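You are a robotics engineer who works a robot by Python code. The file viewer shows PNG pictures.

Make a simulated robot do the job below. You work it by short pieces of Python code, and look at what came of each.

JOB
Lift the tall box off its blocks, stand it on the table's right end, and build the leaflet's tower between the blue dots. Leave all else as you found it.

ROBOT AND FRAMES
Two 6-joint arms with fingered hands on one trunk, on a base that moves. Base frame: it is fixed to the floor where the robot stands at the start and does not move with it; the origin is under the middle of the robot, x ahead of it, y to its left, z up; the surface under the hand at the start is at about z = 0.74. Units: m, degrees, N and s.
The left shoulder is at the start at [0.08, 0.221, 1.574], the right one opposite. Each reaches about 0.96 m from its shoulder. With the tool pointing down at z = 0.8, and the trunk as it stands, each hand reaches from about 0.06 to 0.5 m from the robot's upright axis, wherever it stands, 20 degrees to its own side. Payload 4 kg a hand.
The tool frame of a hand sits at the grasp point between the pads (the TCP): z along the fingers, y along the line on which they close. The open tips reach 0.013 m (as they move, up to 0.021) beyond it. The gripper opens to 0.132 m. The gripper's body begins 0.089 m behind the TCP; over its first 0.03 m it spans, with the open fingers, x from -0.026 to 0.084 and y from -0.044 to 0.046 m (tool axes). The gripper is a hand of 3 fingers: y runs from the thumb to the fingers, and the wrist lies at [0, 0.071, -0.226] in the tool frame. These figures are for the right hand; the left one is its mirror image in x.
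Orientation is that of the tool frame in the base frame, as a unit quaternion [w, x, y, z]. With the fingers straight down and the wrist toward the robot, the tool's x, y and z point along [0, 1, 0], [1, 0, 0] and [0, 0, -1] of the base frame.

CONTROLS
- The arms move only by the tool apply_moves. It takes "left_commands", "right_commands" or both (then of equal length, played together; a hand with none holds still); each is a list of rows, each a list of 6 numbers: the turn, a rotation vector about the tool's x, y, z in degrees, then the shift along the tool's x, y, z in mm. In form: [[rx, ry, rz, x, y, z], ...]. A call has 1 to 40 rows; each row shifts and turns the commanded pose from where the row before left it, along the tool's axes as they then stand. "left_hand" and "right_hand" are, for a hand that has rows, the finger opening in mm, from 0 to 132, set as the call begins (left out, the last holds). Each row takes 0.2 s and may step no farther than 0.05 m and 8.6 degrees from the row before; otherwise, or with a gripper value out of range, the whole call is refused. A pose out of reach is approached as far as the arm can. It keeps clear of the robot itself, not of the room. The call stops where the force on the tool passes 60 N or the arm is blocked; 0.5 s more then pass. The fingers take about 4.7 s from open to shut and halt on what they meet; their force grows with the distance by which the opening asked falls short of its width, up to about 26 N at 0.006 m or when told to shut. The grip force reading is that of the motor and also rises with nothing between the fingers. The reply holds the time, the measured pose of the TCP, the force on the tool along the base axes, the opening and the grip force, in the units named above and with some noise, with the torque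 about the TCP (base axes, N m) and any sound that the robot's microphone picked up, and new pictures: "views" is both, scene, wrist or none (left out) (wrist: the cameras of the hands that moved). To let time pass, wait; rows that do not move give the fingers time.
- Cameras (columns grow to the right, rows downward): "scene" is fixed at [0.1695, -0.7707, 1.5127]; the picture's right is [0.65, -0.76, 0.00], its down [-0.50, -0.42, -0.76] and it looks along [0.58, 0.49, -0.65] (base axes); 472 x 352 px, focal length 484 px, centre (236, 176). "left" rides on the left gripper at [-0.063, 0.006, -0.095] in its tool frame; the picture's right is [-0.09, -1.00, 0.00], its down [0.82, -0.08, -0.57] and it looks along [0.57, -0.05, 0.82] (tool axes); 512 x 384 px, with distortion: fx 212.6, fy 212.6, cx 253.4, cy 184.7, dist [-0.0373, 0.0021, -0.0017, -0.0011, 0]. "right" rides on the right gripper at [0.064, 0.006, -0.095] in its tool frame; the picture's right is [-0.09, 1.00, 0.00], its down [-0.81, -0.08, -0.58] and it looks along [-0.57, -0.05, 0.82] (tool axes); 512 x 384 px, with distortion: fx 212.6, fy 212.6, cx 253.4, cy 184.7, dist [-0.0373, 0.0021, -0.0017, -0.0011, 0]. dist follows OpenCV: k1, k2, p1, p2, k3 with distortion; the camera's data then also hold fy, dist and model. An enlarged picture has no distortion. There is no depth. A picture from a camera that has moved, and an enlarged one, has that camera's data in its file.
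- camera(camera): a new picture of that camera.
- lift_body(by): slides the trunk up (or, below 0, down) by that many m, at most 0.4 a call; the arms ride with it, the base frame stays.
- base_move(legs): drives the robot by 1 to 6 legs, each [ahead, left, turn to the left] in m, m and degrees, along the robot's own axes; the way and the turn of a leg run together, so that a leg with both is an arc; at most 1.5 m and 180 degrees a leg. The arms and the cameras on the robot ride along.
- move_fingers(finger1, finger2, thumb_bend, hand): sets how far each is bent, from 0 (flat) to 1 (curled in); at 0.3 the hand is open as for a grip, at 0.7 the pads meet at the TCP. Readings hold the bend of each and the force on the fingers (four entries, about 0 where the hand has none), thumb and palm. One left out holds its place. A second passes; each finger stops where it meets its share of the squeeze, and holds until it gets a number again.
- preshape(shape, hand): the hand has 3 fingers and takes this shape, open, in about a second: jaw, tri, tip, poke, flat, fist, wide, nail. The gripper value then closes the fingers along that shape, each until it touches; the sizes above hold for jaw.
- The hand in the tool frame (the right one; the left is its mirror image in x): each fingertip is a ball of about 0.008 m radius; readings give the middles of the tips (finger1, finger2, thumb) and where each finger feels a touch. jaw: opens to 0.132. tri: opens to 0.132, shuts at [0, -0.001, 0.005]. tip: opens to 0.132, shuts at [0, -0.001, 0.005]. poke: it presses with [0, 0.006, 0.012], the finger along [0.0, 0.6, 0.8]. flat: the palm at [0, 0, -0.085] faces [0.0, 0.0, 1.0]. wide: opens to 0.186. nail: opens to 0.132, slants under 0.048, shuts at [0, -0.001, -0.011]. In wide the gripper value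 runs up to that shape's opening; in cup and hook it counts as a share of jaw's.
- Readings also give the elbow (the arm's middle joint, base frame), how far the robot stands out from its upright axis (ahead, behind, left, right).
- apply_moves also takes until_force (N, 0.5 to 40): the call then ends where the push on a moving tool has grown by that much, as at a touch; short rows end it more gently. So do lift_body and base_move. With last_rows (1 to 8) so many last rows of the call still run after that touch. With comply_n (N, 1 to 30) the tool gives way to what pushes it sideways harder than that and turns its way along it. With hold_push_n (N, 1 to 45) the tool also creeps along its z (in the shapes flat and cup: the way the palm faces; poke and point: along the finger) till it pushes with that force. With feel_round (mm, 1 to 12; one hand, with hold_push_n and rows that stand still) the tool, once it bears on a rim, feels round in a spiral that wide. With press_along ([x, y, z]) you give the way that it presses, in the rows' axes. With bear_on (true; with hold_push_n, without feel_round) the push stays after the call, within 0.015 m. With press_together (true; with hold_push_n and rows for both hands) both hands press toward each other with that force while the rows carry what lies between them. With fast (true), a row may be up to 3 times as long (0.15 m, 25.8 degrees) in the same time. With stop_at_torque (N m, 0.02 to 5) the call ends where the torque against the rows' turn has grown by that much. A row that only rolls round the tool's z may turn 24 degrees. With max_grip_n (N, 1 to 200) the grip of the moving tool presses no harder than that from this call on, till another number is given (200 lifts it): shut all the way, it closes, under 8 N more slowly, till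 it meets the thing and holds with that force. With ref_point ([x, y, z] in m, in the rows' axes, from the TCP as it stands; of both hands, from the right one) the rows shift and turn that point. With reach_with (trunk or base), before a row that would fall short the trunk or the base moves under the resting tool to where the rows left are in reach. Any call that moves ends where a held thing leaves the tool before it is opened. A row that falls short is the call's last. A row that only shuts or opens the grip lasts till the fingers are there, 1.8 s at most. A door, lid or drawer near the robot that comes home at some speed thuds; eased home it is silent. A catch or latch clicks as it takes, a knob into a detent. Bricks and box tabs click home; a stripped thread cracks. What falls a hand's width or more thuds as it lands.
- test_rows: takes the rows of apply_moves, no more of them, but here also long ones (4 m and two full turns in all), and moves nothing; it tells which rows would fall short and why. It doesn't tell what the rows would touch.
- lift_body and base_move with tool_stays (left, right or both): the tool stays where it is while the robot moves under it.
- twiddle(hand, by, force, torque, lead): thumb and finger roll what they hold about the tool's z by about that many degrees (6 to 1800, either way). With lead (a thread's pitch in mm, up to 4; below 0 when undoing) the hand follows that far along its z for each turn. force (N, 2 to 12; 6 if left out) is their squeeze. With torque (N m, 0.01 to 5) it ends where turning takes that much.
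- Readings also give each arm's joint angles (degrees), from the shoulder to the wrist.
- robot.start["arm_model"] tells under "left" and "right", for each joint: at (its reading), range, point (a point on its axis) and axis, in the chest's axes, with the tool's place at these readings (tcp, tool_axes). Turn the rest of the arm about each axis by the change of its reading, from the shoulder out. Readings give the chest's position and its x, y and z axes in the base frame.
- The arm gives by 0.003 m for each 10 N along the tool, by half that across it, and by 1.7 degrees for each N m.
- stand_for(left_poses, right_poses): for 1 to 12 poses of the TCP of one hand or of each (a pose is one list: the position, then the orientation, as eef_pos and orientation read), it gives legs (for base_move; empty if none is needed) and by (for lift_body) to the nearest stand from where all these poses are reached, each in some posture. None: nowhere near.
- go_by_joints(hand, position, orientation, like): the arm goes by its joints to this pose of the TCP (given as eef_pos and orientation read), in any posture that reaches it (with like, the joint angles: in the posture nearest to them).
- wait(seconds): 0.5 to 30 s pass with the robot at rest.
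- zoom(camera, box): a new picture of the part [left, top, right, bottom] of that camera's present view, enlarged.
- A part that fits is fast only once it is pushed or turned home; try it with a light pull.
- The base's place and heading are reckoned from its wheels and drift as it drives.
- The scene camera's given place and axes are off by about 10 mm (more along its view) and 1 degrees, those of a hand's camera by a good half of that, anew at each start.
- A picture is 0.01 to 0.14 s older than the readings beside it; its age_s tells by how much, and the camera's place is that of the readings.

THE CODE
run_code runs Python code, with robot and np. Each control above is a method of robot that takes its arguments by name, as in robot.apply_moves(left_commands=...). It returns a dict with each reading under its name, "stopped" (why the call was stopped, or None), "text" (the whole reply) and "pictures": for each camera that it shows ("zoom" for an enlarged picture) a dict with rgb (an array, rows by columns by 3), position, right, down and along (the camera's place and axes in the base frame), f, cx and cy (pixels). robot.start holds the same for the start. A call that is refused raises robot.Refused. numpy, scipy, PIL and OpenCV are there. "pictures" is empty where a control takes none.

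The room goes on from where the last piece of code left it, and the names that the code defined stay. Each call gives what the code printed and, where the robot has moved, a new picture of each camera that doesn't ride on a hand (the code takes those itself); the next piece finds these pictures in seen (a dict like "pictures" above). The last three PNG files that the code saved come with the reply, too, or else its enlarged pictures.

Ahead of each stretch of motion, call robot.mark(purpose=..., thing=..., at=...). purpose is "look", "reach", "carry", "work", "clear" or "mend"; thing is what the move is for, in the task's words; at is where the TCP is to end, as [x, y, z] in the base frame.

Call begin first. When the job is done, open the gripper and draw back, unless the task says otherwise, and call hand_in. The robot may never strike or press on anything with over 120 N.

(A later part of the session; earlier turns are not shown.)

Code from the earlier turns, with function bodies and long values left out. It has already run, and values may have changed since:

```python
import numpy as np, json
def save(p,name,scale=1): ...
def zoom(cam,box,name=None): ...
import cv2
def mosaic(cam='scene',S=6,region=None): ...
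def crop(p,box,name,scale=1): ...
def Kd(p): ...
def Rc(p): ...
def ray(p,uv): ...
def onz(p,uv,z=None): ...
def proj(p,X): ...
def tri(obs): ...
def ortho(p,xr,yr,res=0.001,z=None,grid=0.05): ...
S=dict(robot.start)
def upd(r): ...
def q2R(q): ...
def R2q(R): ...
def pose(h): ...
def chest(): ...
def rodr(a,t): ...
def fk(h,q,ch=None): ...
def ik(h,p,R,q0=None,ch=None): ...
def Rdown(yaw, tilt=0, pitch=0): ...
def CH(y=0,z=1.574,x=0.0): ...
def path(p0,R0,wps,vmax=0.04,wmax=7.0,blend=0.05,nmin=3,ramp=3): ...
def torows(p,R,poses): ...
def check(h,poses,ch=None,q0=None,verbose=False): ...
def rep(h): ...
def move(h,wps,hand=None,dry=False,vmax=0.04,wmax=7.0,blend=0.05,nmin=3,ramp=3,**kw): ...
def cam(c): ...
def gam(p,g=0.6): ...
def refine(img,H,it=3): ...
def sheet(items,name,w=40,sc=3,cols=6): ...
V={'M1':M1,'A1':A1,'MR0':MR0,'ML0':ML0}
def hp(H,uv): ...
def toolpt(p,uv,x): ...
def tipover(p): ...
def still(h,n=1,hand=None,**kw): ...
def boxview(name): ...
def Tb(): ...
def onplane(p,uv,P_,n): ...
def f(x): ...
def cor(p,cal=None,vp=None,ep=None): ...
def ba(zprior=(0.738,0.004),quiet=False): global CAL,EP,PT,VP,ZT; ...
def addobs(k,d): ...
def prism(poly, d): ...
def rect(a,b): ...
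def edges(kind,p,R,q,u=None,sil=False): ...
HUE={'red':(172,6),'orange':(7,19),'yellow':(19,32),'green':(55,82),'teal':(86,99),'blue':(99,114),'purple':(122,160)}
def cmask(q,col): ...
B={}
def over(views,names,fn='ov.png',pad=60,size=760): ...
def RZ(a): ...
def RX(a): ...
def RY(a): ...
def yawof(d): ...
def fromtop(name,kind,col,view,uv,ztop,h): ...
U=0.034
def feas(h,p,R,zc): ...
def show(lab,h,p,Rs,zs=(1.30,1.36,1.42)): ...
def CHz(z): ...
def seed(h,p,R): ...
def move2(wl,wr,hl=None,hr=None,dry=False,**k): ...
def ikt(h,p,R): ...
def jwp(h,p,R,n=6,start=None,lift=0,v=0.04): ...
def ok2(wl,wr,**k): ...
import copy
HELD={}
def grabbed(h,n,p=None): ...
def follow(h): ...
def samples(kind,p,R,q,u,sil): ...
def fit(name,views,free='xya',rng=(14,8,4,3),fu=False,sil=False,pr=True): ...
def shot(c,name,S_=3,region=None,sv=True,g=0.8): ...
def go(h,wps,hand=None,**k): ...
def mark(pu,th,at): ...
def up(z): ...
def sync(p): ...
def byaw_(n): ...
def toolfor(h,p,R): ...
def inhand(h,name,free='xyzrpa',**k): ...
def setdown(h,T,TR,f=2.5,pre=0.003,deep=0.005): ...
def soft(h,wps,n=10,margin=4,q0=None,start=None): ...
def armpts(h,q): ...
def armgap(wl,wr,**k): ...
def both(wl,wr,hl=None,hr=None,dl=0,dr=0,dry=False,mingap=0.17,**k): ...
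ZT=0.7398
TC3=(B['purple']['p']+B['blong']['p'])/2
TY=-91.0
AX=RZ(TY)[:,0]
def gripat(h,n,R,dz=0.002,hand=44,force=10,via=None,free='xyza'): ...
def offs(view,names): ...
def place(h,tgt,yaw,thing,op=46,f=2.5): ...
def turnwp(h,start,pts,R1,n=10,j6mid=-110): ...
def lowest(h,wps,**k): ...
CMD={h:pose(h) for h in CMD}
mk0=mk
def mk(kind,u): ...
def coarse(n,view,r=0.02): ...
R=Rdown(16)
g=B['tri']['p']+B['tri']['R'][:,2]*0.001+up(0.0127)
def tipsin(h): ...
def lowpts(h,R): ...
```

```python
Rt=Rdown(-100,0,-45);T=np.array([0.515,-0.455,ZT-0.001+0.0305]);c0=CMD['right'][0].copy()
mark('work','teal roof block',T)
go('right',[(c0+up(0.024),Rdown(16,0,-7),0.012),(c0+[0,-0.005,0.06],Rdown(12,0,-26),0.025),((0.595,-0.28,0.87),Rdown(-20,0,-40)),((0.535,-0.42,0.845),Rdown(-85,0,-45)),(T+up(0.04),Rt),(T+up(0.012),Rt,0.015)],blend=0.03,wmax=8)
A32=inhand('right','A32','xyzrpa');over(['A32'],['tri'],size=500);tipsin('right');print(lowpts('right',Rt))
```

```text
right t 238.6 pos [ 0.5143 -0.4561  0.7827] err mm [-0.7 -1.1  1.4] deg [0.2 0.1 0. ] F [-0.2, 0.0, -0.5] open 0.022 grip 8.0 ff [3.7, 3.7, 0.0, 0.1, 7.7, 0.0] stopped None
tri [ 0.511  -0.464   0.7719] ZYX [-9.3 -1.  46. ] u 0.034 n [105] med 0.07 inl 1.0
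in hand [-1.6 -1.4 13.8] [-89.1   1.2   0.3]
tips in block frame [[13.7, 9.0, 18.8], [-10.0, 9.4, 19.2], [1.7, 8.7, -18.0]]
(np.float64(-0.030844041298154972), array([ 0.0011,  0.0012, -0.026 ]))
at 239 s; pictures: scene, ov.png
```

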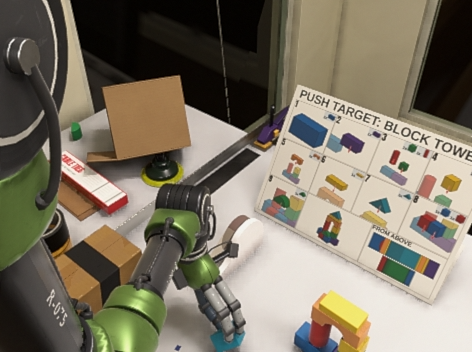

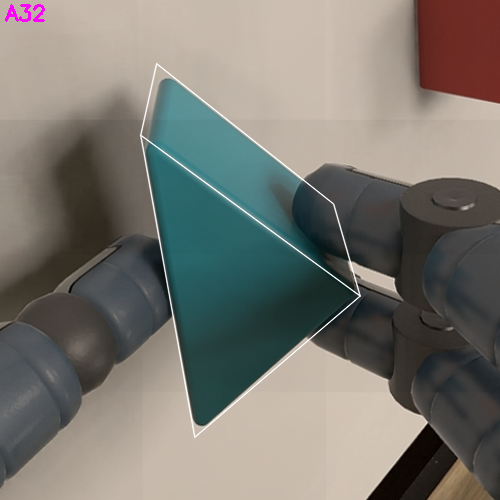

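```python
setdown('right',np.r_[CMD['right'][0][:2],T[2]],Rt,f=1.8)
c0=CMD['right'][0].copy();back=RZ(80)[:,0]
go('right',[(c0+back*0.004+up(0.001),None,0.002),(c0+back*0.032+up(0.005),None,0.006)],hand=34,blend=0.002)
A33=shot('right','A33',S_=3,sv=False);save(gam(A33,0.8),'A33.png',0.5);sync(A33)
```

```text
right t 240.4 pos [ 0.515  -0.4555  0.7684] err mm [0.9 0.1 4.1] deg [0.2 0.1 0. ] F [0.2, 0.0, 1.6] open 0.0227 grip 8.0 ff [4.1, 4.2, 0.1, 0.0, 7.5, 0.0] stopped stopped in row 7 (right hand): the force on the tool changed by as much as was asked; the commanded pose now lies on the row's line, as far along as the tool got
right t 243.6 pos [ 0.52   -0.4245  0.7726] err mm [-0.6 -0.5 -0.8] deg [-0.1  0.1 -0. ] F [0.3, -0.9, -0.8] open 0.0336 grip 0.1 ff [0.1, 0.1, 0.0, 0.1, 0.1, 0.0] stopped None
at 244 s; pictures: scene, A33.png
```

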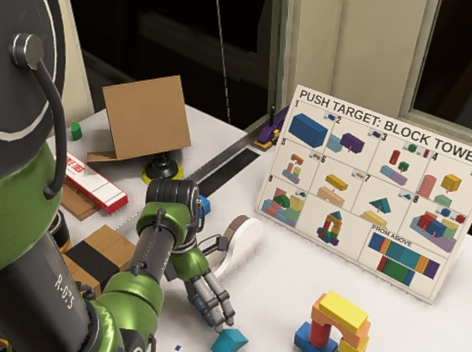

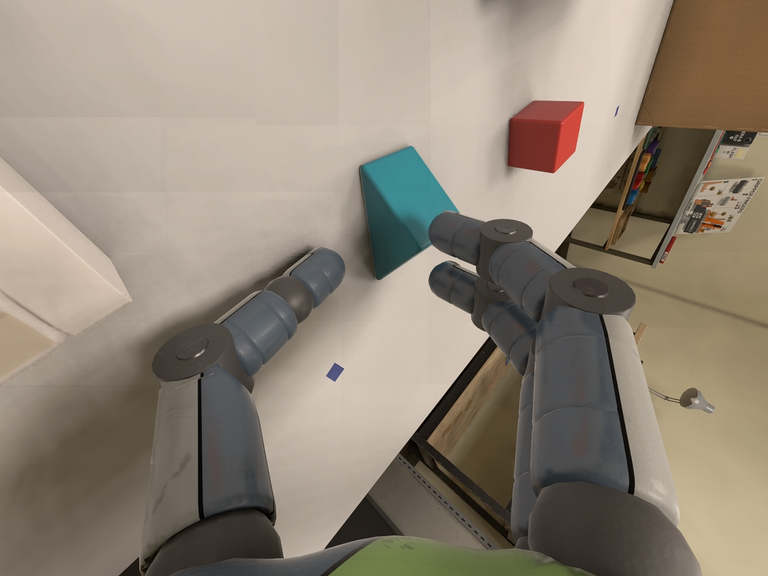

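```python
C=onz(cor(A33),[(719,335),(753,557)]);print(C,np.linalg.norm(C[0]-C[1]))
a=yawof(C[0]-C[1]);B['tri'].update(R=RZ(a),p=C.mean(0)+RZ(a-90)[:,0]*U/2+up(U/3));fit('tri',['A33'],'xya')
R=Rdown(byaw_('tri')-90);g=B['tri']['p']+up(0.0055);c0=CMD['right'][0].copy()
mark('reach','teal roof block',g)
go('right',[(c0+up(0.035),Rdown(-100,0,-30),0.018),(g+up(0.05),R,0.02)],blend=0.02)
A34=shot('right','A34',sv=False);sync(A34);fit('tri',['A34'],'xya');fit('tri',['A34'],'xyza',rng=(8,4,3));over(['A33','A34'],['tri'],size=450)
```

```text
[[ 0.5448 -0.4494  0.7398]
 [ 0.485  -0.4404  0.7398]] 0.06048388033127312
tri [ 0.5119 -0.461   0.7511] ZYX [-9.  0.  0.] u 0.034 n [129] med 0.22 inl 0.92
right t 246.0 pos [ 0.5107 -0.4609  0.8068] err mm [-1.2  0.1  0.2] deg [-0.1  0.  -0.2] F [0.5, 0.5, 0.4] open 0.0335 grip 0.1 ff [0.1, 0.1, 0.0, 0.0, 0.1, 0.0] stopped None
tri [ 0.5137 -0.4599  0.7511] ZYX [-9.2  0.   0. ] u 0.034 n [135] med 0.45 inl 0.78
tri [ 0.5114 -0.4596  0.7475] ZYX [-9.2  0.   0. ] u 0.034 n [147] med 0.02 inl 1.0
at 246 s; pictures: scene, ov.png
```

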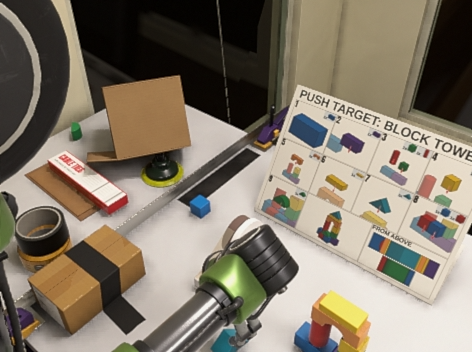

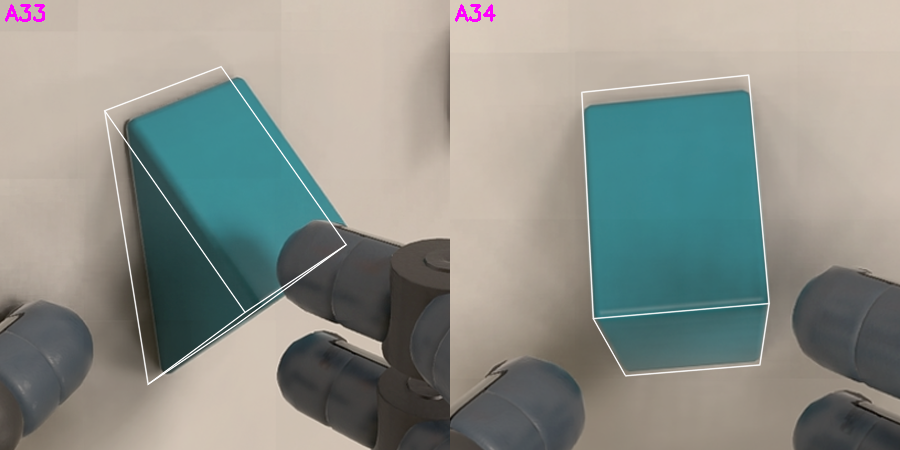

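```python
B['tri']['p']=np.array([0.512,-0.4598,0.7485])
gripat('right','tri',Rdown(byaw_('tri')-90),dz=0.0015,hand=46);tipsin('right');over(['G_tri'],['tri'],'d.png',size=400)
assert 0.028<S['right_opening']<0.036 and min(S['right_finger forces'][:2])>2
tgt=B['plank']['p']+up(0.25*U+U/3);tgt[:2]=B['arch']['p'][:2]*0.4+B['plank']['p'][:2]*0.6
T,TR=toolfor('right',tgt+[-0.0005,0.003,0],RZ(TY));c0=CMD['right'][0].copy()
mark('carry','teal roof block',T)
go('right',[(c0+up(0.06),None,0.02),((0.535,-0.49,0.94),Rdown(-135),0.035),(T+up(0.055),TR),(T+up(0.012),TR,0.015)],blend=0.04)
A35=inhand('right','A35','xyzrpa');over(['A35'],['tri','plank','arch'],size=600)
BEV=0.0012;offs('A35',['plank','arch','gcube','purple'])
M11=shot('scene','M11',S_=6,region=(260,200,430,352),sv=False);over(['M11'],['tri','plank','arch'],'c.png',size=500);offs('M11',['tri','plank','arch'])
```

```text
right t 248.3 pos [ 0.512  -0.4602  0.7547] err mm [ 0.  -0.4  0.2] deg [-0.1  0.   0. ] F [-0.9, -0.4, 3.2] open 0.0452 grip 0.0 ff [1.7, 0.0, 0.0, 0.0, 1.3, 0.1] stopped None
right t 249.6 pos [ 0.5124 -0.4598  0.7542] err mm [ 0.4  0.  -0.3] deg [-0.1 -0.1  0. ] F [0.3, 0.7, 2.8] open 0.0305 grip 10.4 ff [6.8, 4.2, 0.1, 0.0, 9.7, 0.0] stopped None
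[[0.012, 0.0233, 0.0048], [-0.0121, 0.023, 0.0052], [0.0, -0.0238, 0.0034]] [[0.0109, 0.0181, 0.0079], [-0.0121, 0.0172, 0.0045], [0.0, -0.0174, 0.0045]]
in hand [-0.4  0.1  5.7] [-179.9   -0.1    0. ]
tri [ 0.5113 -0.4593  0.7495] ZYX [-8.1  0.   0. ] u 0.034 n [129] med 0.11 inl 0.91
in hand [-1.4 -0.   5.7] [-179.9   -0.1   -1.1]
tips in block frame [[12.9, -23.6, 1.0], [-11.2, -22.8, 0.5], [1.8, 23.8, 2.2]]
right t 254.3 pos [ 0.6063 -0.6135  0.9187] err mm [ 0.7 -1.  -3.1] deg [ 0. -0. -0.] F [0.2, 0.0, -0.4] open 0.0307 grip 9.9 ff [5.1, 5.1, 0.0, 0.1, 10.1, 0.1] stopped None
tri [ 0.6063 -0.612   0.9141] ZYX [-91.2  -0.8   0.7] u 0.034 n [119] med 0.37 inl 0.95
in hand [-0.8  0.   5.4] [-179.2    0.7   -0.9]
offs mm [[0.6, 2.3, 0.0], [0.6, 2.8, 0.0], [0.2, 3.8, 0.0], [0.3, 2.2, 0.0]]
offs mm [[0.3, -1.9, 0.0], [-1.1, -0.2, 0.0], [-1.4, 0.4, 0.0]]
at 254 s; pictures: scene, d.png, ov.png, c.png
```

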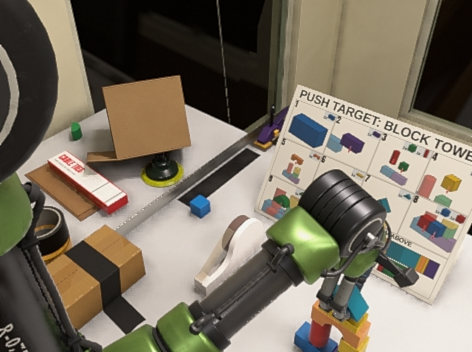

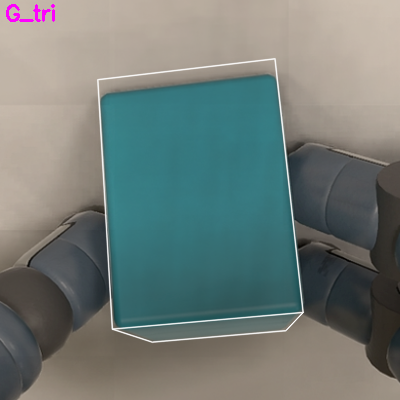

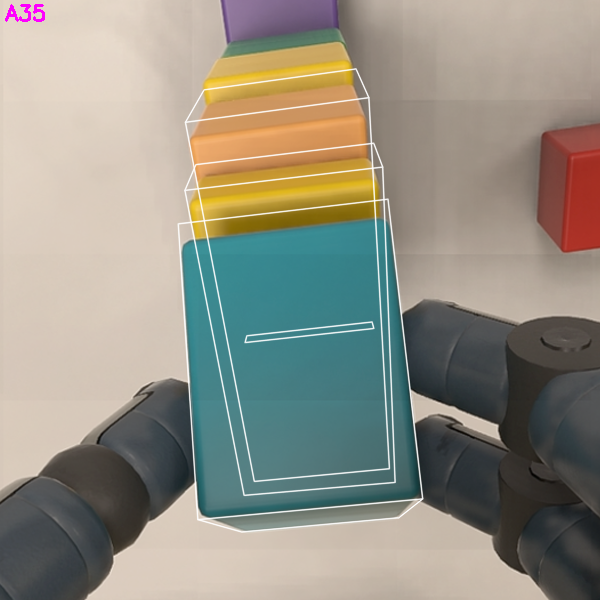

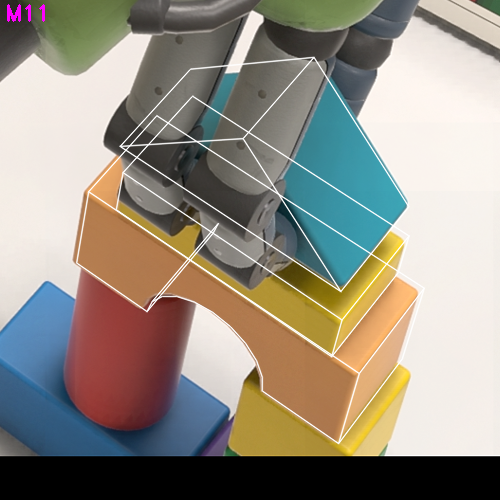

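```python
BEV=0.0016
place('right',tgt+[0.0002,0.0024,-0.0015],TY,'teal roof block',op=50,f=2.0);BEV=0.0012
B['tri']['p']-=offs('P_tri',['arch','plank']);print('left over mm',(B['tri']['p']-tgt)*1000);B['tri']['p'][2]=tgt[2]
assert S['right_opening']>0.046 and max(S['right_finger forces'])<0.5
g=B['bcube']['p']+up(0.008);c0=CMD['right'][0].copy()
mark('reach','blue cube',g)
go('right',[(c0+up(0.06),None,0.02),((0.655,-0.45,0.96),Rdown(-150,3)),((0.71,-0.26,0.90),Rdown(-105,8)),(g+up(0.052),Rdown(-90,8),0.025)],blend=0.04)
A36=shot('right','A36',sv=False);sync(A36);fit('bcube',['A36'],'xyza',rng=(24,14,8,4,3));over(['A36'],['bcube'],size=400)
M12=shot('scene','M12',S_=6,sv=False);crop(M12,(1650,1560,2350,2112),'c.png')
```

```text
shift mm [  0.1   0.2 -11.4]
right t 256.3 pos [ 0.6064 -0.6151  0.9075] err mm [ 0.1 -2.5  4.5] deg [-0.   0.  -0.2] F [0.5, -1.2, -0.3] open 0.0309 grip 10.0 ff [5.4, 5.3, 0.0, 0.0, 10.7, 0.1] stopped stopped in row 8 (right hand): the force on the tool changed by as much as was asked; the commanded pose now lies on the row's line, as far along as the tool got
z err mm -0.5
right t 257.5 pos [ 0.6061 -0.615   0.9076] err mm [-0.3  0.1  0.1] deg [-0.1 -0.1  0. ] F [-0.9, -0.7, -1.0] open 0.0494 grip 0.0 ff [0.0, 0.0, 0.0, 0.0, 0.0, 0.0] stopped None
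tri [ 0.6057 -0.613   0.9024] ZYX [-91.   0.   0.] u 0.034 n [97] med 0.41 inl 0.97
offs mm [[0.1, 2.2, 0.0], [0.2, 1.6, 0.0]]
left over mm [-0.5782 -0.6802 -1.779 ]
right t 263.1 pos [ 0.7234 -0.1874  0.8182] err mm [-2.2  0.9  1.4] deg [0.3 0.1 0.4] F [0.0, -0.3, -0.2] open 0.0491 grip 0.0 ff [0.1, 0.0, 0.0, 0.0, 0.1, 0.0] stopped None
bcube [ 0.723  -0.1862  0.754 ] ZYX [-179.4    0.     0. ] u 0.034 n [117] med 0.2 inl 0.98
at 263 s; pictures: scene, ov.png, c.png
```

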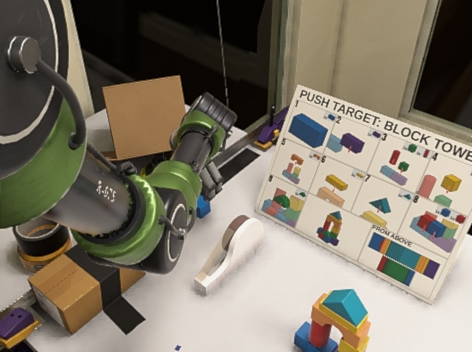

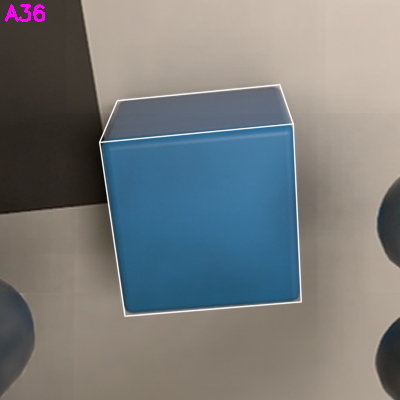

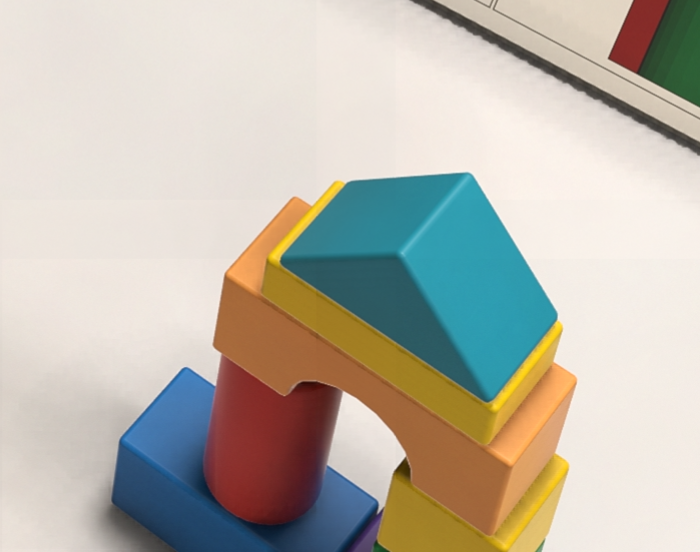

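```python
B['bcube']['p'][2]=0.7555
gripat('right','bcube',Rdown(byaw_('bcube')+90,8),dz=0.003);tipsin('right')
assert 0.028<S['right_opening']<0.036 and min(S['right_finger forces'][:2])>2
B['rcube']['R']=RZ(0.5);B['rcube']['p']=np.array([0.501,-0.598,ZT+U/2])
T,TR=toolfor('right',B['rcube']['p']+[0,-U-0.007,-0.001],RZ(90.5));c0=CMD['right'][0].copy();print(T,yawof(TR[:,1]))
mark('carry','blue cube',T)
go('right',[(c0+up(0.06),None,0.02),((0.67,-0.23,0.885),Rdown(-112,8)),((0.53,-0.38,0.88),Rdown(-165,8)),((0.49,-0.50,0.85),TR),(T+[-0.004,0,0.065],TR),(T+up(0.012),TR,0.015)],blend=0.04)
A37=inhand('right','A37','xyza');fit('rcube',['A37'],'xya');over(['A37'],['bcube','rcube','purple'],size=700)
```

```text
right t 264.8 pos [ 0.7213 -0.1876  0.7636] err mm [-1.  -1.4  0.6] deg [-0.2 -0.1 -0.4] F [-0.7, -0.3, 0.4] open 0.0441 grip 0.0 ff [0.0, 0.0, 0.0, 0.0, 0.1, 0.0] stopped None
right t 266.2 pos [ 0.7213 -0.1876  0.7634] err mm [-1.  -1.4  0.4] deg [-0.2 -0.1 -0.4] F [-0.4, -0.6, -0.4] open 0.0314 grip 9.2 ff [4.8, 4.3, 0.0, 0.0, 8.9, 0.1] stopped None
[[0.0125, 0.0239, 0.0054], [-0.0123, 0.0234, 0.0054], [0.0001, -0.0246, 0.0023]] [[0.0107, 0.0171, 0.0049], [-0.0123, 0.0172, 0.0049], [0.0003, -0.0168, 0.0026]]
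in hand [ 0.5 -1.5  8.1] [179.7   8.1 179.6]
bcube [ 0.7217 -0.1867  0.755 ] ZYX [-177.9    0.     0. ] u 0.034 n [93] med 0.23 inl 0.92
in hand [-0.5  0.   8.2] [179.5   8.1 178. ]
tips in block frame [[-11.6, 24.2, 4.7], [12.9, 22.9, 1.2], [-0.5, -24.7, 5.8]]
[ 0.5011 -0.6383  0.7639] 178.5675762186479
27 rows; worst 50.9 [-32. -28.   0.  45.  -3. -66.  98.] [ 22.  30.   0. 124.  39. -46. 172.] maxstep [ 7.  5.  0.  9.  5.  4. 10.]
right hand would fall short: row 13, 14, 15, 16 (row 13: joint 6 at its end (1 is at the shoulder); short by 0.025 m and 7.0 degrees; another posture of the arm reaches the last pose; with reach_with the robot looks for a place from which the rows are in reach)
right fingertips at the last pose, as now bent (base frame): [[0.481, -0.651, 0.772], [0.482, -0.628, 0.768], [0.528, -0.64, 0.772]]
Traceback (most recent call last):
  File "code92", line 8, in <module>
    go('right',[(c0+up(0.06),None,0.02),((0.67,-0.23,0.885),Rdown(-112,8)),((0.53,-0.38,0.88),Rdown(-165,8)),((0.49,-0.50,0.85),TR),(T+[-0.004,0,0.065],TR),(T+up(0.012),TR,0.015)],blend=0.04)
    ~~^^^^^^^^^^^^^^^^^^^^^^^^^^^^^^^^^^^^^^^^^^^^^^^^^^^^^^^^^^^^^^^^^^^^^^^^^^^^^^^^^^^^^^^^^^^^^^^^^^^^^^^^^^^^^^^^^^^^^^^^^^^^^^^^^^^^^^^^^^^^^^^^^^^^^^^^^^^^^^^^^^^^^^^^^^^^^^^^^^^^^^^^^
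  File "code51", line 15, in go
    move(h,wps,dry=True,**pk);raise RuntimeError('not in reach or too long: %d rows'%len(rows))
                              ^^^^^^^^^^^^^^^^^^^^^^^^^^^^^^^^^^^^^^^^^^^^^^^^^^^^^^^^^^^^^^^^^
RuntimeError: not in reach or too long: 27 rows
at 266 s; pictures: scene, 1939_zoom.png, 1940_zoom.png, 1941_zoom.png
```

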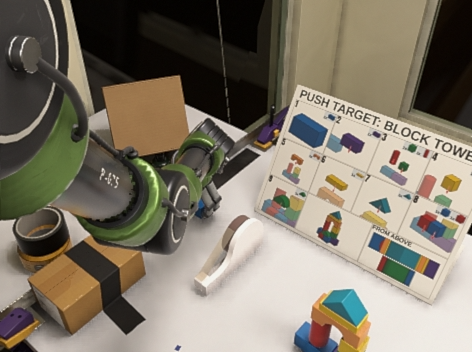

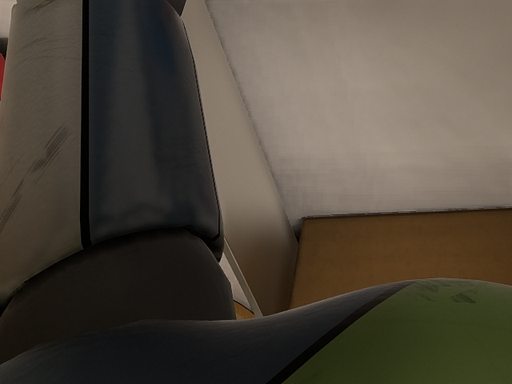

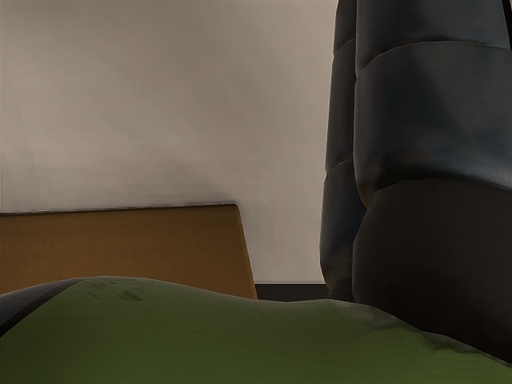

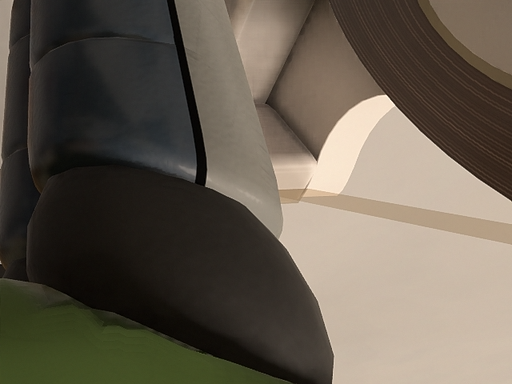

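```python
go('right',[(c0+up(0.06),None,0.02),((0.67,-0.23,0.885),Rdown(-104,8)),((0.53,-0.38,0.88),Rdown(-126,8)),((0.485,-0.50,0.865),Rdown(-152,8)),(T+[-0.004,0,0.07],TR),(T+up(0.012),TR,0.015)],blend=0.04)
A37=inhand('right','A37','xyza');fit('rcube',['A37'],'xya');over(['A37'],['bcube','rcube','purple'],size=700)
```

```text
25 rows; worst 0.0 [-29. -30.   0.  45.   7. -70.  98.] [ 22.  30.   0. 127.  39. -46. 157.] maxstep [ 7.  6.  0. 12.  4.  4.  9.]
right hand would fall short: row 19, 20, 21 (row 19: the arm would meet the robot's body; short by 0.019 m and 5.0 degrees; another posture of the arm reaches the last pose; with reach_with the robot looks for a place from which the rows are in reach)
right fingertips at the last pose, as now bent (base frame): [[0.481, -0.652, 0.771], [0.482, -0.628, 0.768], [0.528, -0.64, 0.771]]
Traceback (most recent call last):
  File "code93", line 2, in <module>
    go('right',[(c0+up(0.06),None,0.02),((0.67,-0.23,0.885),Rdown(-104,8)),((0.53,-0.38,0.88),Rdown(-126,8)),((0.485,-0.50,0.865),Rdown(-152,8)),(T+[-0.004,0,0.07],TR),(T+up(0.012),TR,0.015)],blend=0.04)
    ~~^^^^^^^^^^^^^^^^^^^^^^^^^^^^^^^^^^^^^^^^^^^^^^^^^^^^^^^^^^^^^^^^^^^^^^^^^^^^^^^^^^^^^^^^^^^^^^^^^^^^^^^^^^^^^^^^^^^^^^^^^^^^^^^^^^^^^^^^^^^^^^^^^^^^^^^^^^^^^^^^^^^^^^^^^^^^^^^^^^^^^^^^^^^^^^^^^^^^^
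  File "code51", line 15, in go
    move(h,wps,dry=True,**pk);raise RuntimeError('not in reach or too long: %d rows'%len(rows))
                              ^^^^^^^^^^^^^^^^^^^^^^^^^^^^^^^^^^^^^^^^^^^^^^^^^^^^^^^^^^^^^^^^^
RuntimeError: not in reach or too long: 25 rows
at 266 s; pictures: scene
```

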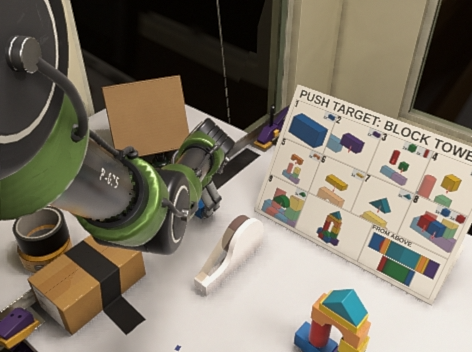

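```python
def okp(h,wps,**k):
    rows=torows(*CMD[h],path(*CMD[h],wps,**k));return 'every row is in reach' in robot.test_rows(**{h+'_commands':rows[:40]})['text']
for dx,yw,zz in [(0.004,-172,0.06),(0.006,-165,0.055),(0.008,-160,0.05)]:
    wr=[(c0+up(0.06),None,0.02),((0.67,-0.23,0.885),Rdown(-104,8)),((0.54,-0.38,0.875),Rdown(-124,8)),((0.503,-0.50,0.845),Rdown(-150,8)),(T+[dx,-0.004,zz],Rdown(yw,8)),(T+[0,-0.002,0.012],TR,0.015)]
    if okp('right',wr,blend=0.025):break
print(dx,yw,zz)
go('right',wr,blend=0.025)
A37=inhand('right','A37','xyza');fit('rcube',['A37'],'xya');over(['A37'],['bcube','rcube','purple'],size=700)
```

```text
0.008 -160 0.05
24 rows; worst 0.0 [-30. -27.   0.  45.  10. -71.  98.] [ 27.  30.   0. 122.  39. -46. 152.] maxstep [ 9.  6.  0. 12.  5.  5.  9.]
right hand would fall short: row 18, 19, 20 (row 18: the arm would meet the robot's body; short by 0.014 m and 1.0 degrees; another posture of the arm reaches the last pose; with reach_with the robot looks for a place from which the rows are in reach)
right fingertips at the last pose, as now bent (base frame): [[0.481, -0.653, 0.771], [0.482, -0.629, 0.768], [0.529, -0.642, 0.771]]
Traceback (most recent call last):
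  File "code94", line 8, in <module>
    go('right',wr,blend=0.025)
    ~~^^^^^^^^^^^^^^^^^^^^^^^^
  File "code51", line 15, in go
    move(h,wps,dry=True,**pk);raise RuntimeError('not in reach or too long: %d rows'%len(rows))
                              ^^^^^^^^^^^^^^^^^^^^^^^^^^^^^^^^^^^^^^^^^^^^^^^^^^^^^^^^^^^^^^^^^
RuntimeError: not in reach or too long: 24 rows
at 266 s; pictures: scene
```

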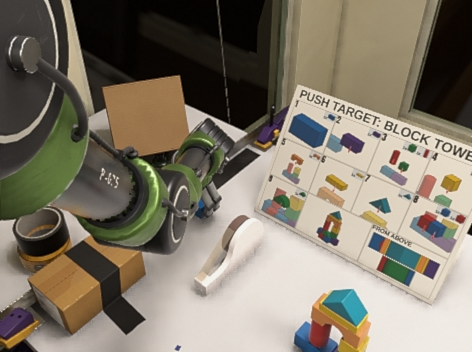

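```python
good=[]
for yw in (-181,-172):
  for tl in (8,0,-8,16):
    for pt in (0,4):
      for dy in (0,-0.03):
        wr=[(c0+up(0.06),None,0.02),((0.67,-0.23,0.885),Rdown(-104,8)),((0.54,-0.38,0.875),Rdown(-124,8)),((0.503,-0.50,0.845),Rdown(-155,min(tl+4,8),pt)),(T+[0.003,dy,0.055],Rdown(yw,tl,pt)),(T+[0,-0.002,0.012],TR,0.015)]
        o_=okp('right',wr,blend=0.025)
        if o_:good.append((yw,tl,pt,dy))
print(good)
for dz in (0,0.02,0.04,0.06):
    print(dz,robot.test_rows(right_commands=torows(*CMD['right'],[(np.array([0.54,-0.38,0.875]),Rdown(-124,8)),(T+[0,0.007,dz],TR)]))['text'][:110])
```

```text
[(-181, -8, 0, 0), (-181, -8, 0, -0.03), (-172, -8, 0, 0), (-172, -8, 0, -0.03)]
0 every row is in reach
right fingertips at the last pose, as now bent (base frame): [[0.481, -0.644, 0.76], [0.
0.02 right hand would fall short: row 2 (row 2: the arm would meet the robot's body; short by 0.022 m and 5.0 degre
0.04 right hand would fall short: row 2 (row 2: the arm would meet the robot's body; short by 0.023 m and 5.0 degre
0.06 right hand would fall short: row 2 (row 2: the arm would meet the robot's body; short by 0.023 m and 5.0 degre
at 266 s; pictures: scene
```

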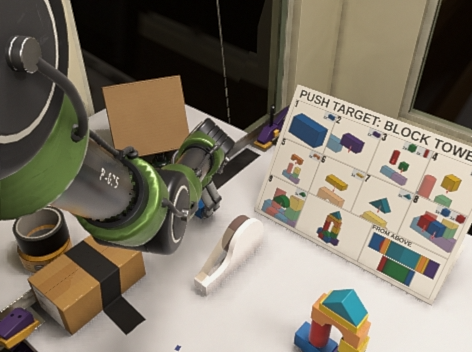

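```python
T,TR=toolfor('right',B['rcube']['p']+[0,-U-0.037,-0.001],RZ(180.5));print(T,yawof(TR[:,1]))
wr=[(c0+up(0.06),None,0.02),((0.67,-0.23,0.885),Rdown(-90,10)),((0.54,-0.38,0.875),Rdown(-90,12)),((0.49,-0.52,0.85),Rdown(-90,14)),(T+[-0.008,0,0.07],Rdown(-91,13)),(T+up(0.012),TR,0.015)]
ps=path(*CMD['right'],wr,blend=0.03);print(max((p+R@[0.084,0,-0.089])[0] for p,R in ps if p[1]<-0.52))
mark('carry','blue cube',T)
go('right',wr,blend=0.03)
A37=inhand('right','A37','xyza');fit('rcube',['A37'],'xya');over(['A37'],['bcube','rcube'],size=700)
```

```text
[ 0.5003 -0.6689  0.7639] -91.43242378135211
0.5708389950309726
right t 272.1 pos [ 0.503  -0.6709  0.7749] err mm [ 2.7 -2.  -1. ] deg [ 0.1 -0.   0.3] F [-0.4, 0.5, -0.8] open 0.0317 grip 10.0 ff [4.7, 4.3, 0.0, 0.0, 9.0, 0.1] stopped None
bcube [ 0.5027 -0.6694  0.7664] ZYX [179.9   0.   -0.1] u 0.034 n [100] med 0.12 inl 0.95
in hand [-1.2 -0.6  8.6] [179.6   8.1 178.9]
rcube [ 0.4993 -0.5965  0.7568] ZYX [0.6 0.  0. ] u 0.034 n [70] med 0.11 inl 1.0
at 272 s; pictures: scene, ov.png
```

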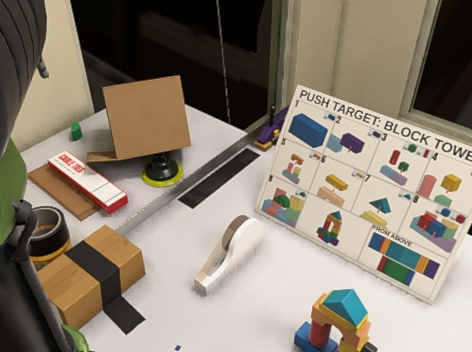

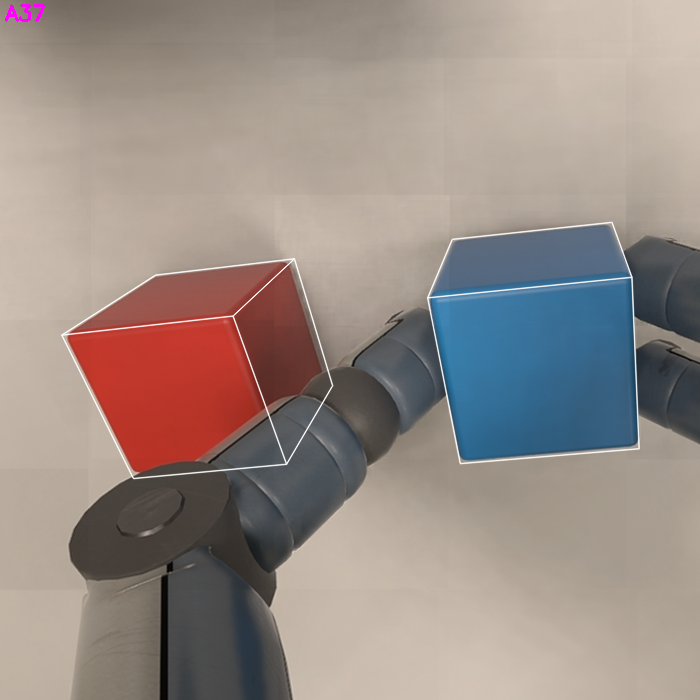

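```python
place('right',np.array([0.5,-0.669,ZT+U/2-0.0012]),0.6,'blue cube',op=41)
fit('rcube',['P_bcube'],'xyza')
pc=(B['rcube']['p']+B['bcube']['p'])/2;Rq=Rdown(-89.4,42);c0=CMD['right'][0].copy()
assert max(S['right_finger forces'])<0.5
go('right',[(c0+[0,0.002,0.036],Rdown(-90,20),0.02)],ramp=2)
mark('reach','red and blue cubes',pc+up(0.008))
go('right',[(pc+[-0.003,0,0.05],Rq)],hand=126,nmin=7)
A38=shot('right','A38',sv=False);sync(A38);fit('rcube',['A38'],'xyza');fit('bcube',['A38'],'xyza');over(['A38'],['bcube','rcube','purple','blong'],size=700)
```

```text
shift mm [ -2.7   0.4 -10.8]
right t 274.2 pos [ 0.5013 -0.6697  0.7633] err mm [ 1.4 -0.2  4.1] deg [-0.   0.1 -0. ] F [0.5, 0.4, 0.6] open 0.0323 grip 9.6 ff [5.2, 4.2, 0.1, 0.0, 9.3, 0.0] stopped stopped in row 8 (right hand): the force on the tool changed by as much as was asked; the commanded pose now lies on the row's line, as far along as the tool got
z err mm -0.9
right t 275.5 pos [ 0.5014 -0.6694  0.7629] err mm [ 0.1  0.3 -0.4] deg [0. 0. 0.] F [-0.4, -0.6, 1.1] open 0.0419 grip 0.0 ff [0.0, 0.0, 0.0, 0.0, 0.0, 0.1] stopped None
bcube [ 0.5022 -0.6682  0.755 ] ZYX [179.9   0.    0. ] u 0.034 n [115] med 0.24 inl 0.97
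rcube [ 0.4999 -0.5941  0.7546] ZYX [1.1 0.  0. ] u 0.034 n [106] med 0.23 inl 1.0
right t 276.8 pos [ 0.5027 -0.6686  0.7972] err mm [ 1.7 -1.2 -1.7] deg [ 0.  -0.  -0.1] F [-0.1, 0.3, -0.1] open 0.0416 grip 0.1 ff [0.0, 0.0, 0.0, 0.0, 0.0, 0.0] stopped None
right t 278.5 pos [ 0.499  -0.6304  0.8042] err mm [ 1.   0.7 -0.6] deg [ 0.   0.3 -0.1] F [-0.2, -0.9, 0.5] open 0.1248 grip 0.0 ff [0.1, 0.0, 0.0, 0.0, 0.0, 0.1] stopped None
rcube [ 0.5018 -0.5944  0.7538] ZYX [0.9 0.  0. ] u 0.034 n [113] med 0.24 inl 0.99
bcube [ 0.5045 -0.6684  0.7534] ZYX [180.   0.   0.] u 0.034 n [106] med 0.36 inl 0.99
at 278 s; pictures: scene, ov.png
```

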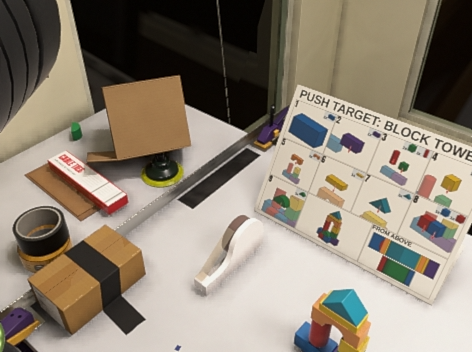

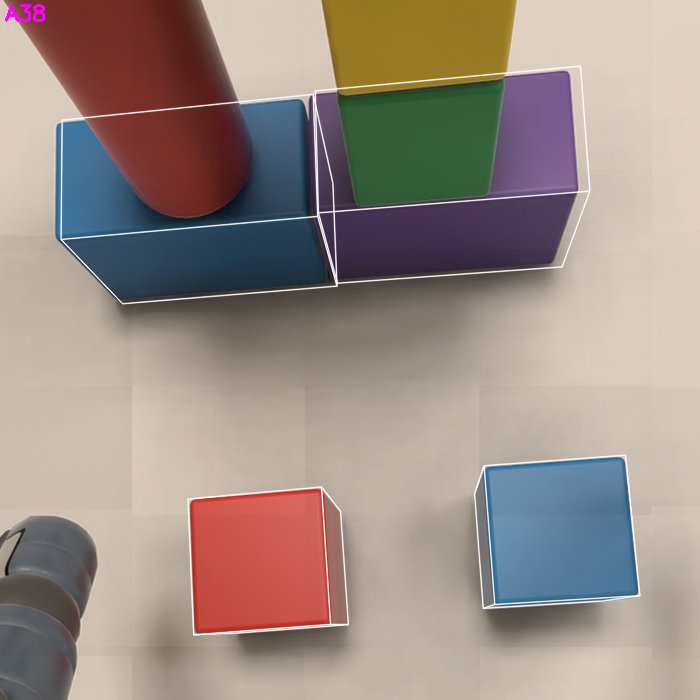

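```python
pc=(B['rcube']['p']+B['bcube']['p'])/2;Rq=Rdown(yawof(B['bcube']['p']-B['rcube']['p']),42);g=pc+up(0.005)-Rq[:,2]*0.0045
go('right',[(g+up(0.012),Rq,0.016),(g,None,0.006)],blend=0.008)
still('right',2,hand=0,max_grip_n=7.5);print(S['right_fingertips'],S.get('right_touch'))
A39=shot('right','A39',sv=False);sync(A39)
B['rcube']['p']=pc-Rq[:,1]*U/2;B['bcube']['p']=pc+Rq[:,1]*U/2
fit('rcube',['A39'],'xyza');fit('bcube',['A39'],'xyza');over(['A39'],['bcube','rcube','purple','blong'],size=700)
```

```text
right t 280.1 pos [ 0.5    -0.6323  0.7634] err mm [-0.1 -0.8  1.5] deg [ 0.1 -0.2  0.1] F [-0.5, 0.8, -0.6] open 0.1248 grip 0.1 ff [0.0, 0.0, 0.0, 0.0, 0.0, 0.1] stopped None
right t 285.4 pos [ 0.5    -0.6324  0.7632] err mm [-0.1 -0.9  1.3] deg [ 0.2 -0.1 -0. ] F [-0.1, -0.1, -0.2] open 0.0636 grip 6.8 ff [4.1, 3.5, 0.0, 0.1, 7.6, 0.1] stopped None
[[0.0121, 0.0399, 0.0043], [-0.012, 0.0417, 0.0056], [0.0007, -0.0397, 0.0042]] [[0.0114, 0.0345, 0.0057], [-0.0121, 0.0355, 0.0044], [0.0003, -0.0338, 0.0036]]
rcube [ 0.5008 -0.6152  0.7546] ZYX [5.6 0.  0. ] u 0.034 n [132] med 0.49 inl 0.98
bcube [ 0.4997 -0.65    0.7558] ZYX [-173.7    0.     0. ] u 0.034 n [59] med 0.03 inl 1.0
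at 293 s; pictures: scene, ov.png
```

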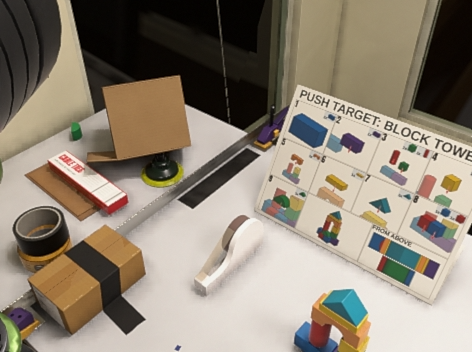

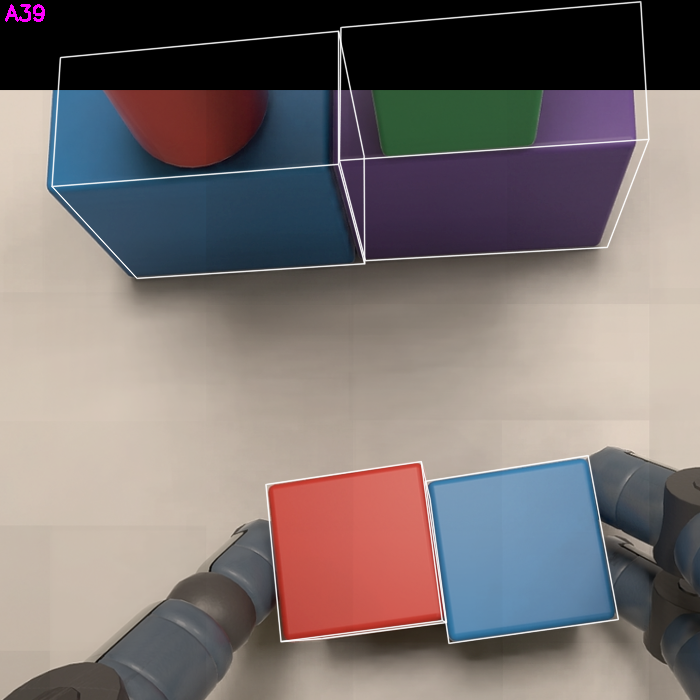

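```python
def pairfit(v):
    for n in ('rcube','bcube'):fit(n,[v],'xyza',rng=(10,6,4,3))
o=offs('A39',['blong','purple']);FR=RZ(TY+90)[:,0]
tr=TC3-FR*(U+0.002)-AX*(U/2+0.0003)+up(U/2);tb=tr+AX*(U+0.0006);print(tr,tb)
Q=RZ(-1-5.9);T=tr+o+Q@(CMD['right'][0]-B['rcube']['p']);T[2]=CMD['right'][0][2];TR=Q@CMD['right'][1];c0=CMD['right'][0].copy()
grabbed('right','bcube',A39);Hb=HELD['right'];grabbed('right','rcube',A39);Hr=HELD['right']
def follow2():
    for H_ in (Hb,Hr):HELD['right']=H_;follow('right')
mark('carry','red and blue cubes',T)
go('right',[(c0+[0.003,0.001,0.005],None,0.004),(T-FR*0.012+up(0.005),TR,0.014)],blend=0.004,max_grip_n=11)
follow2();A40=shot('right','A40',sv=False);sync(A40);pairfit('A40');over(['A40'],['bcube','rcube','purple','blong'],size=800);offs('A40',['blong','purple'])
```

```text
offs mm [[-0.0, 2.2, 0.0], [0.1, 2.1, 0.0]]
[ 0.5702 -0.5969  0.7568] [ 0.5696 -0.6315  0.7568]
in hand [-5.3 18.5  4.9] [176.3  42.  174.2]
in hand [ -4.4 -16.3   7.4] [-177.   -42.    -4.8]
right t 295.6 pos [ 0.5558 -0.6108  0.7669] err mm [ 0.7 -0.1 -1.1] deg [-0.2 -0.   0.1] F [-1.3, -0.6, 0.0] open 0.0629 grip 11.0 ff [5.3, 5.1, 0.0, 0.0, 10.3, 0.1] stopped None
rcube [ 0.5591 -0.5941  0.7592] ZYX [-1.3 -0.  -0.2] u 0.034 n [138] med 0.34 inl 0.88
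bcube [ 0.5539 -0.6287  0.7599] ZYX [179.5   0.    0.2] u 0.034 n [55] med 0.02 inl 1.0
offs mm [[0.6, 1.7, 0.0], [0.5, 2.5, 0.0]]
at 303 s; pictures: scene, ov.png
```

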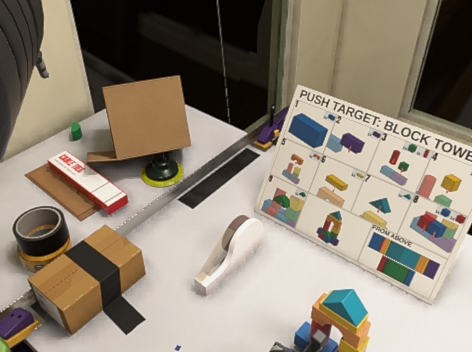

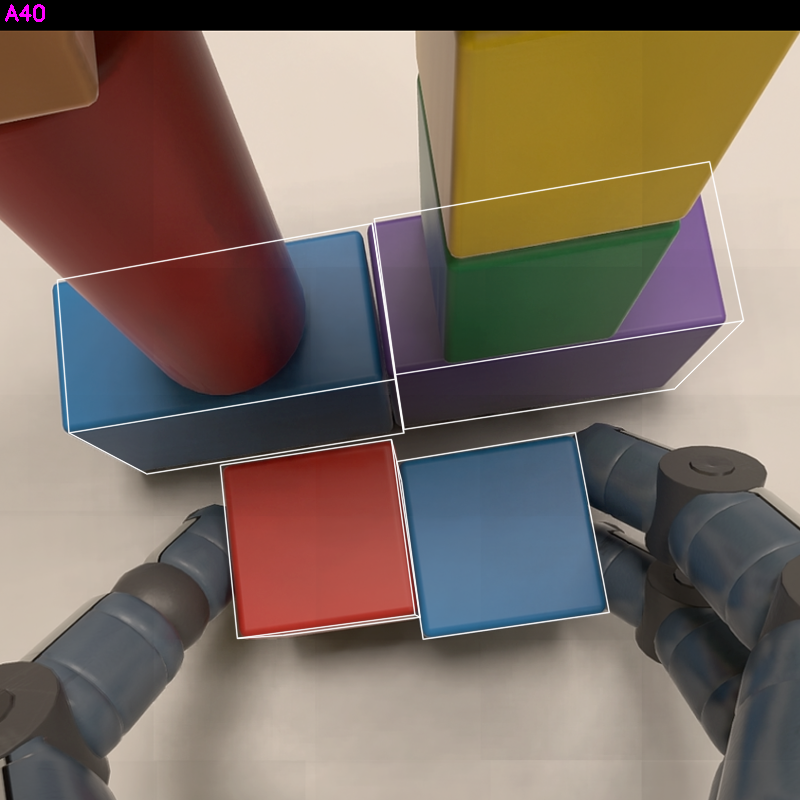

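```python
grabbed('right','bcube',A40);Hb=HELD['right'];grabbed('right','rcube',A40);Hr=HELD['right']
c0=CMD['right'][0].copy();d=tr+[0.0005,0.0021,0]-B['rcube']['p'];d[2]=0;d[0]-=0.0003
go('right',[(c0+d-up(0.001),None,0.004),(c0+d-up(0.010),None,0.0015)],until_force=2.0,ramp=1,blend=0.001)
follow2();mark('clear','red and blue cubes',CMD['right'][0]);still('right',1,hand=80)
A41=shot('right','A41',sv=False);sync(A41);pairfit('A41');over(['A41'],['bcube','rcube','purple','blong'],size=800);o=offs('A41',['blong','purple'])
print((B['rcube']['p']-o-tr)*1000,(B['bcube']['p']-o-tb)*1000,S['right_fingertips'])
```

```text
in hand [-5.3 18.4  5.5] [176.3  42.  174.2]
in hand [ -4.1 -16.5   7.6] [-177.   -42.    -4.7]
right t 307.3 pos [ 0.567  -0.6127  0.7604] err mm [ 0.  -1.6  2.8] deg [ 0.3 -0.  -0. ] F [0.4, 0.1, -0.7] open 0.0629 grip 11.1 ff [5.6, 4.8, 0.0, 0.0, 10.6, 0.0] stopped stopped in row 9 (right hand): the force on the tool changed by as much as was asked; the commanded pose now lies on the row's line, as far along as the tool got
right t 308.7 pos [ 0.566  -0.6113  0.7598] err mm [-1.   1.4 -0.6] deg [-0.2 -0.1  0.1] F [-0.2, -0.5, 0.0] open 0.0798 grip 0.1 ff [0.0, 0.2, 0.0, 0.1, 0.0, 0.0] stopped None
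rcube [ 0.5702 -0.5948  0.7519] ZYX [-1.7 -0.   0.1] u 0.034 n [120] med 0.16 inl 0.96
bcube [ 0.5649 -0.6294  0.7537] ZYX [179.2   0.   -0.1] u 0.034 n [68] med 0.01 inl 1.0
offs mm [[-1.1, 1.9, 0.0], [0.9, 2.7, 0.0]]
[ 0.0722 -0.1855 -4.8964] [-4.5717 -0.1934 -3.0514] [[0.0116, 0.048, 0.005], [-0.0118, 0.0499, 0.0051], [-0.0005, -0.0492, 0.0038]]
at 309 s; pictures: scene, ov.png
```

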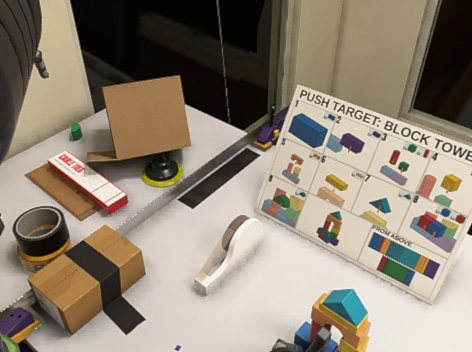

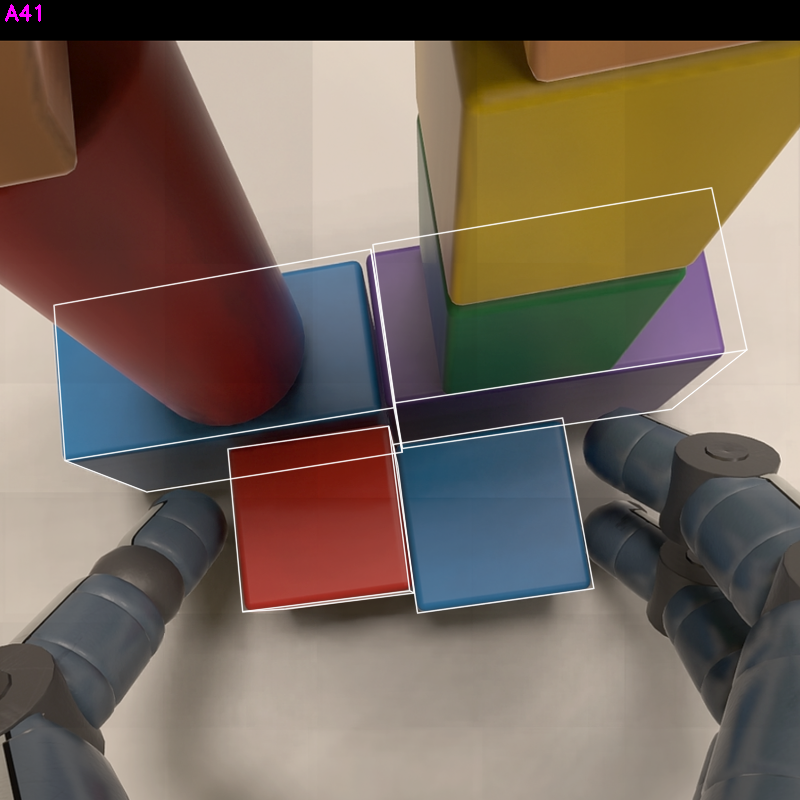

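```python
def rel(view,names=('blong','purple')):
    D=[]
    for n in names:
        b=copy.deepcopy(B[n]);fit(n,[view],'xyz',pr=False);D.append(B[n]['p']-b['p']);B[n]=b
    print('rel mm',(np.array(D)*1000).round(1).tolist());return np.mean(D,0)
rel('A41')
c0,R=CMD['right'];th=R@np.array([0,-0.049,0.004]);P_=B['bcube']['p']-FR*(U/2+0.0095)-th;P_[2]=c0[2]+0.002
mark('work','blue cube',P_+FR*0.0046)
go('right',[(c0+[-0.01,0,0.003],None,0.008),(c0+[-0.043,0,0.004],None,0.016),(P_-FR*0.012,None,0.02),(P_-FR*0.002,None,0.004),(P_+FR*0.003,None,0.0015)],blend=0.008,ramp=2)
A42=shot('right','A42',sv=False);sync(A42);pairfit('A42');over(['A42'],['bcube','rcube','purple','blong'],size=700);o=rel('A42')
print((B['rcube']['p']-o-tr)*1000,(B['bcube']['p']-o-tb)*1000)
```

```text
rel mm [[-0.2, 1.9, -1.6], [1.3, 2.8, -1.2]]
right t 312.1 pos [ 0.5355 -0.6786  0.7653] err mm [ 0.8 -1.   2.7] deg [ 0.   0.1 -0.1] F [-0.3, -0.2, -0.1] open 0.0796 grip 0.2 ff [0.0, 0.0, 0.1, 0.0, 0.2, 0.0] stopped None
rcube [ 0.5706 -0.5955  0.755 ] ZYX [-0.9 -0.   0.1] u 0.034 n [93] med 0.09 inl 1.0
bcube [ 0.5651 -0.6297  0.7549] ZYX [177.7   0.   -0.1] u 0.034 n [54] med 0.04 inl 1.0
rel mm [[1.5, 3.2, -2.1], [1.6, 2.1, -2.1]]
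[-1.1252 -1.2804  0.3157] [-5.9915 -0.8879  0.2079]
at 312 s; pictures: scene, ov.png
```

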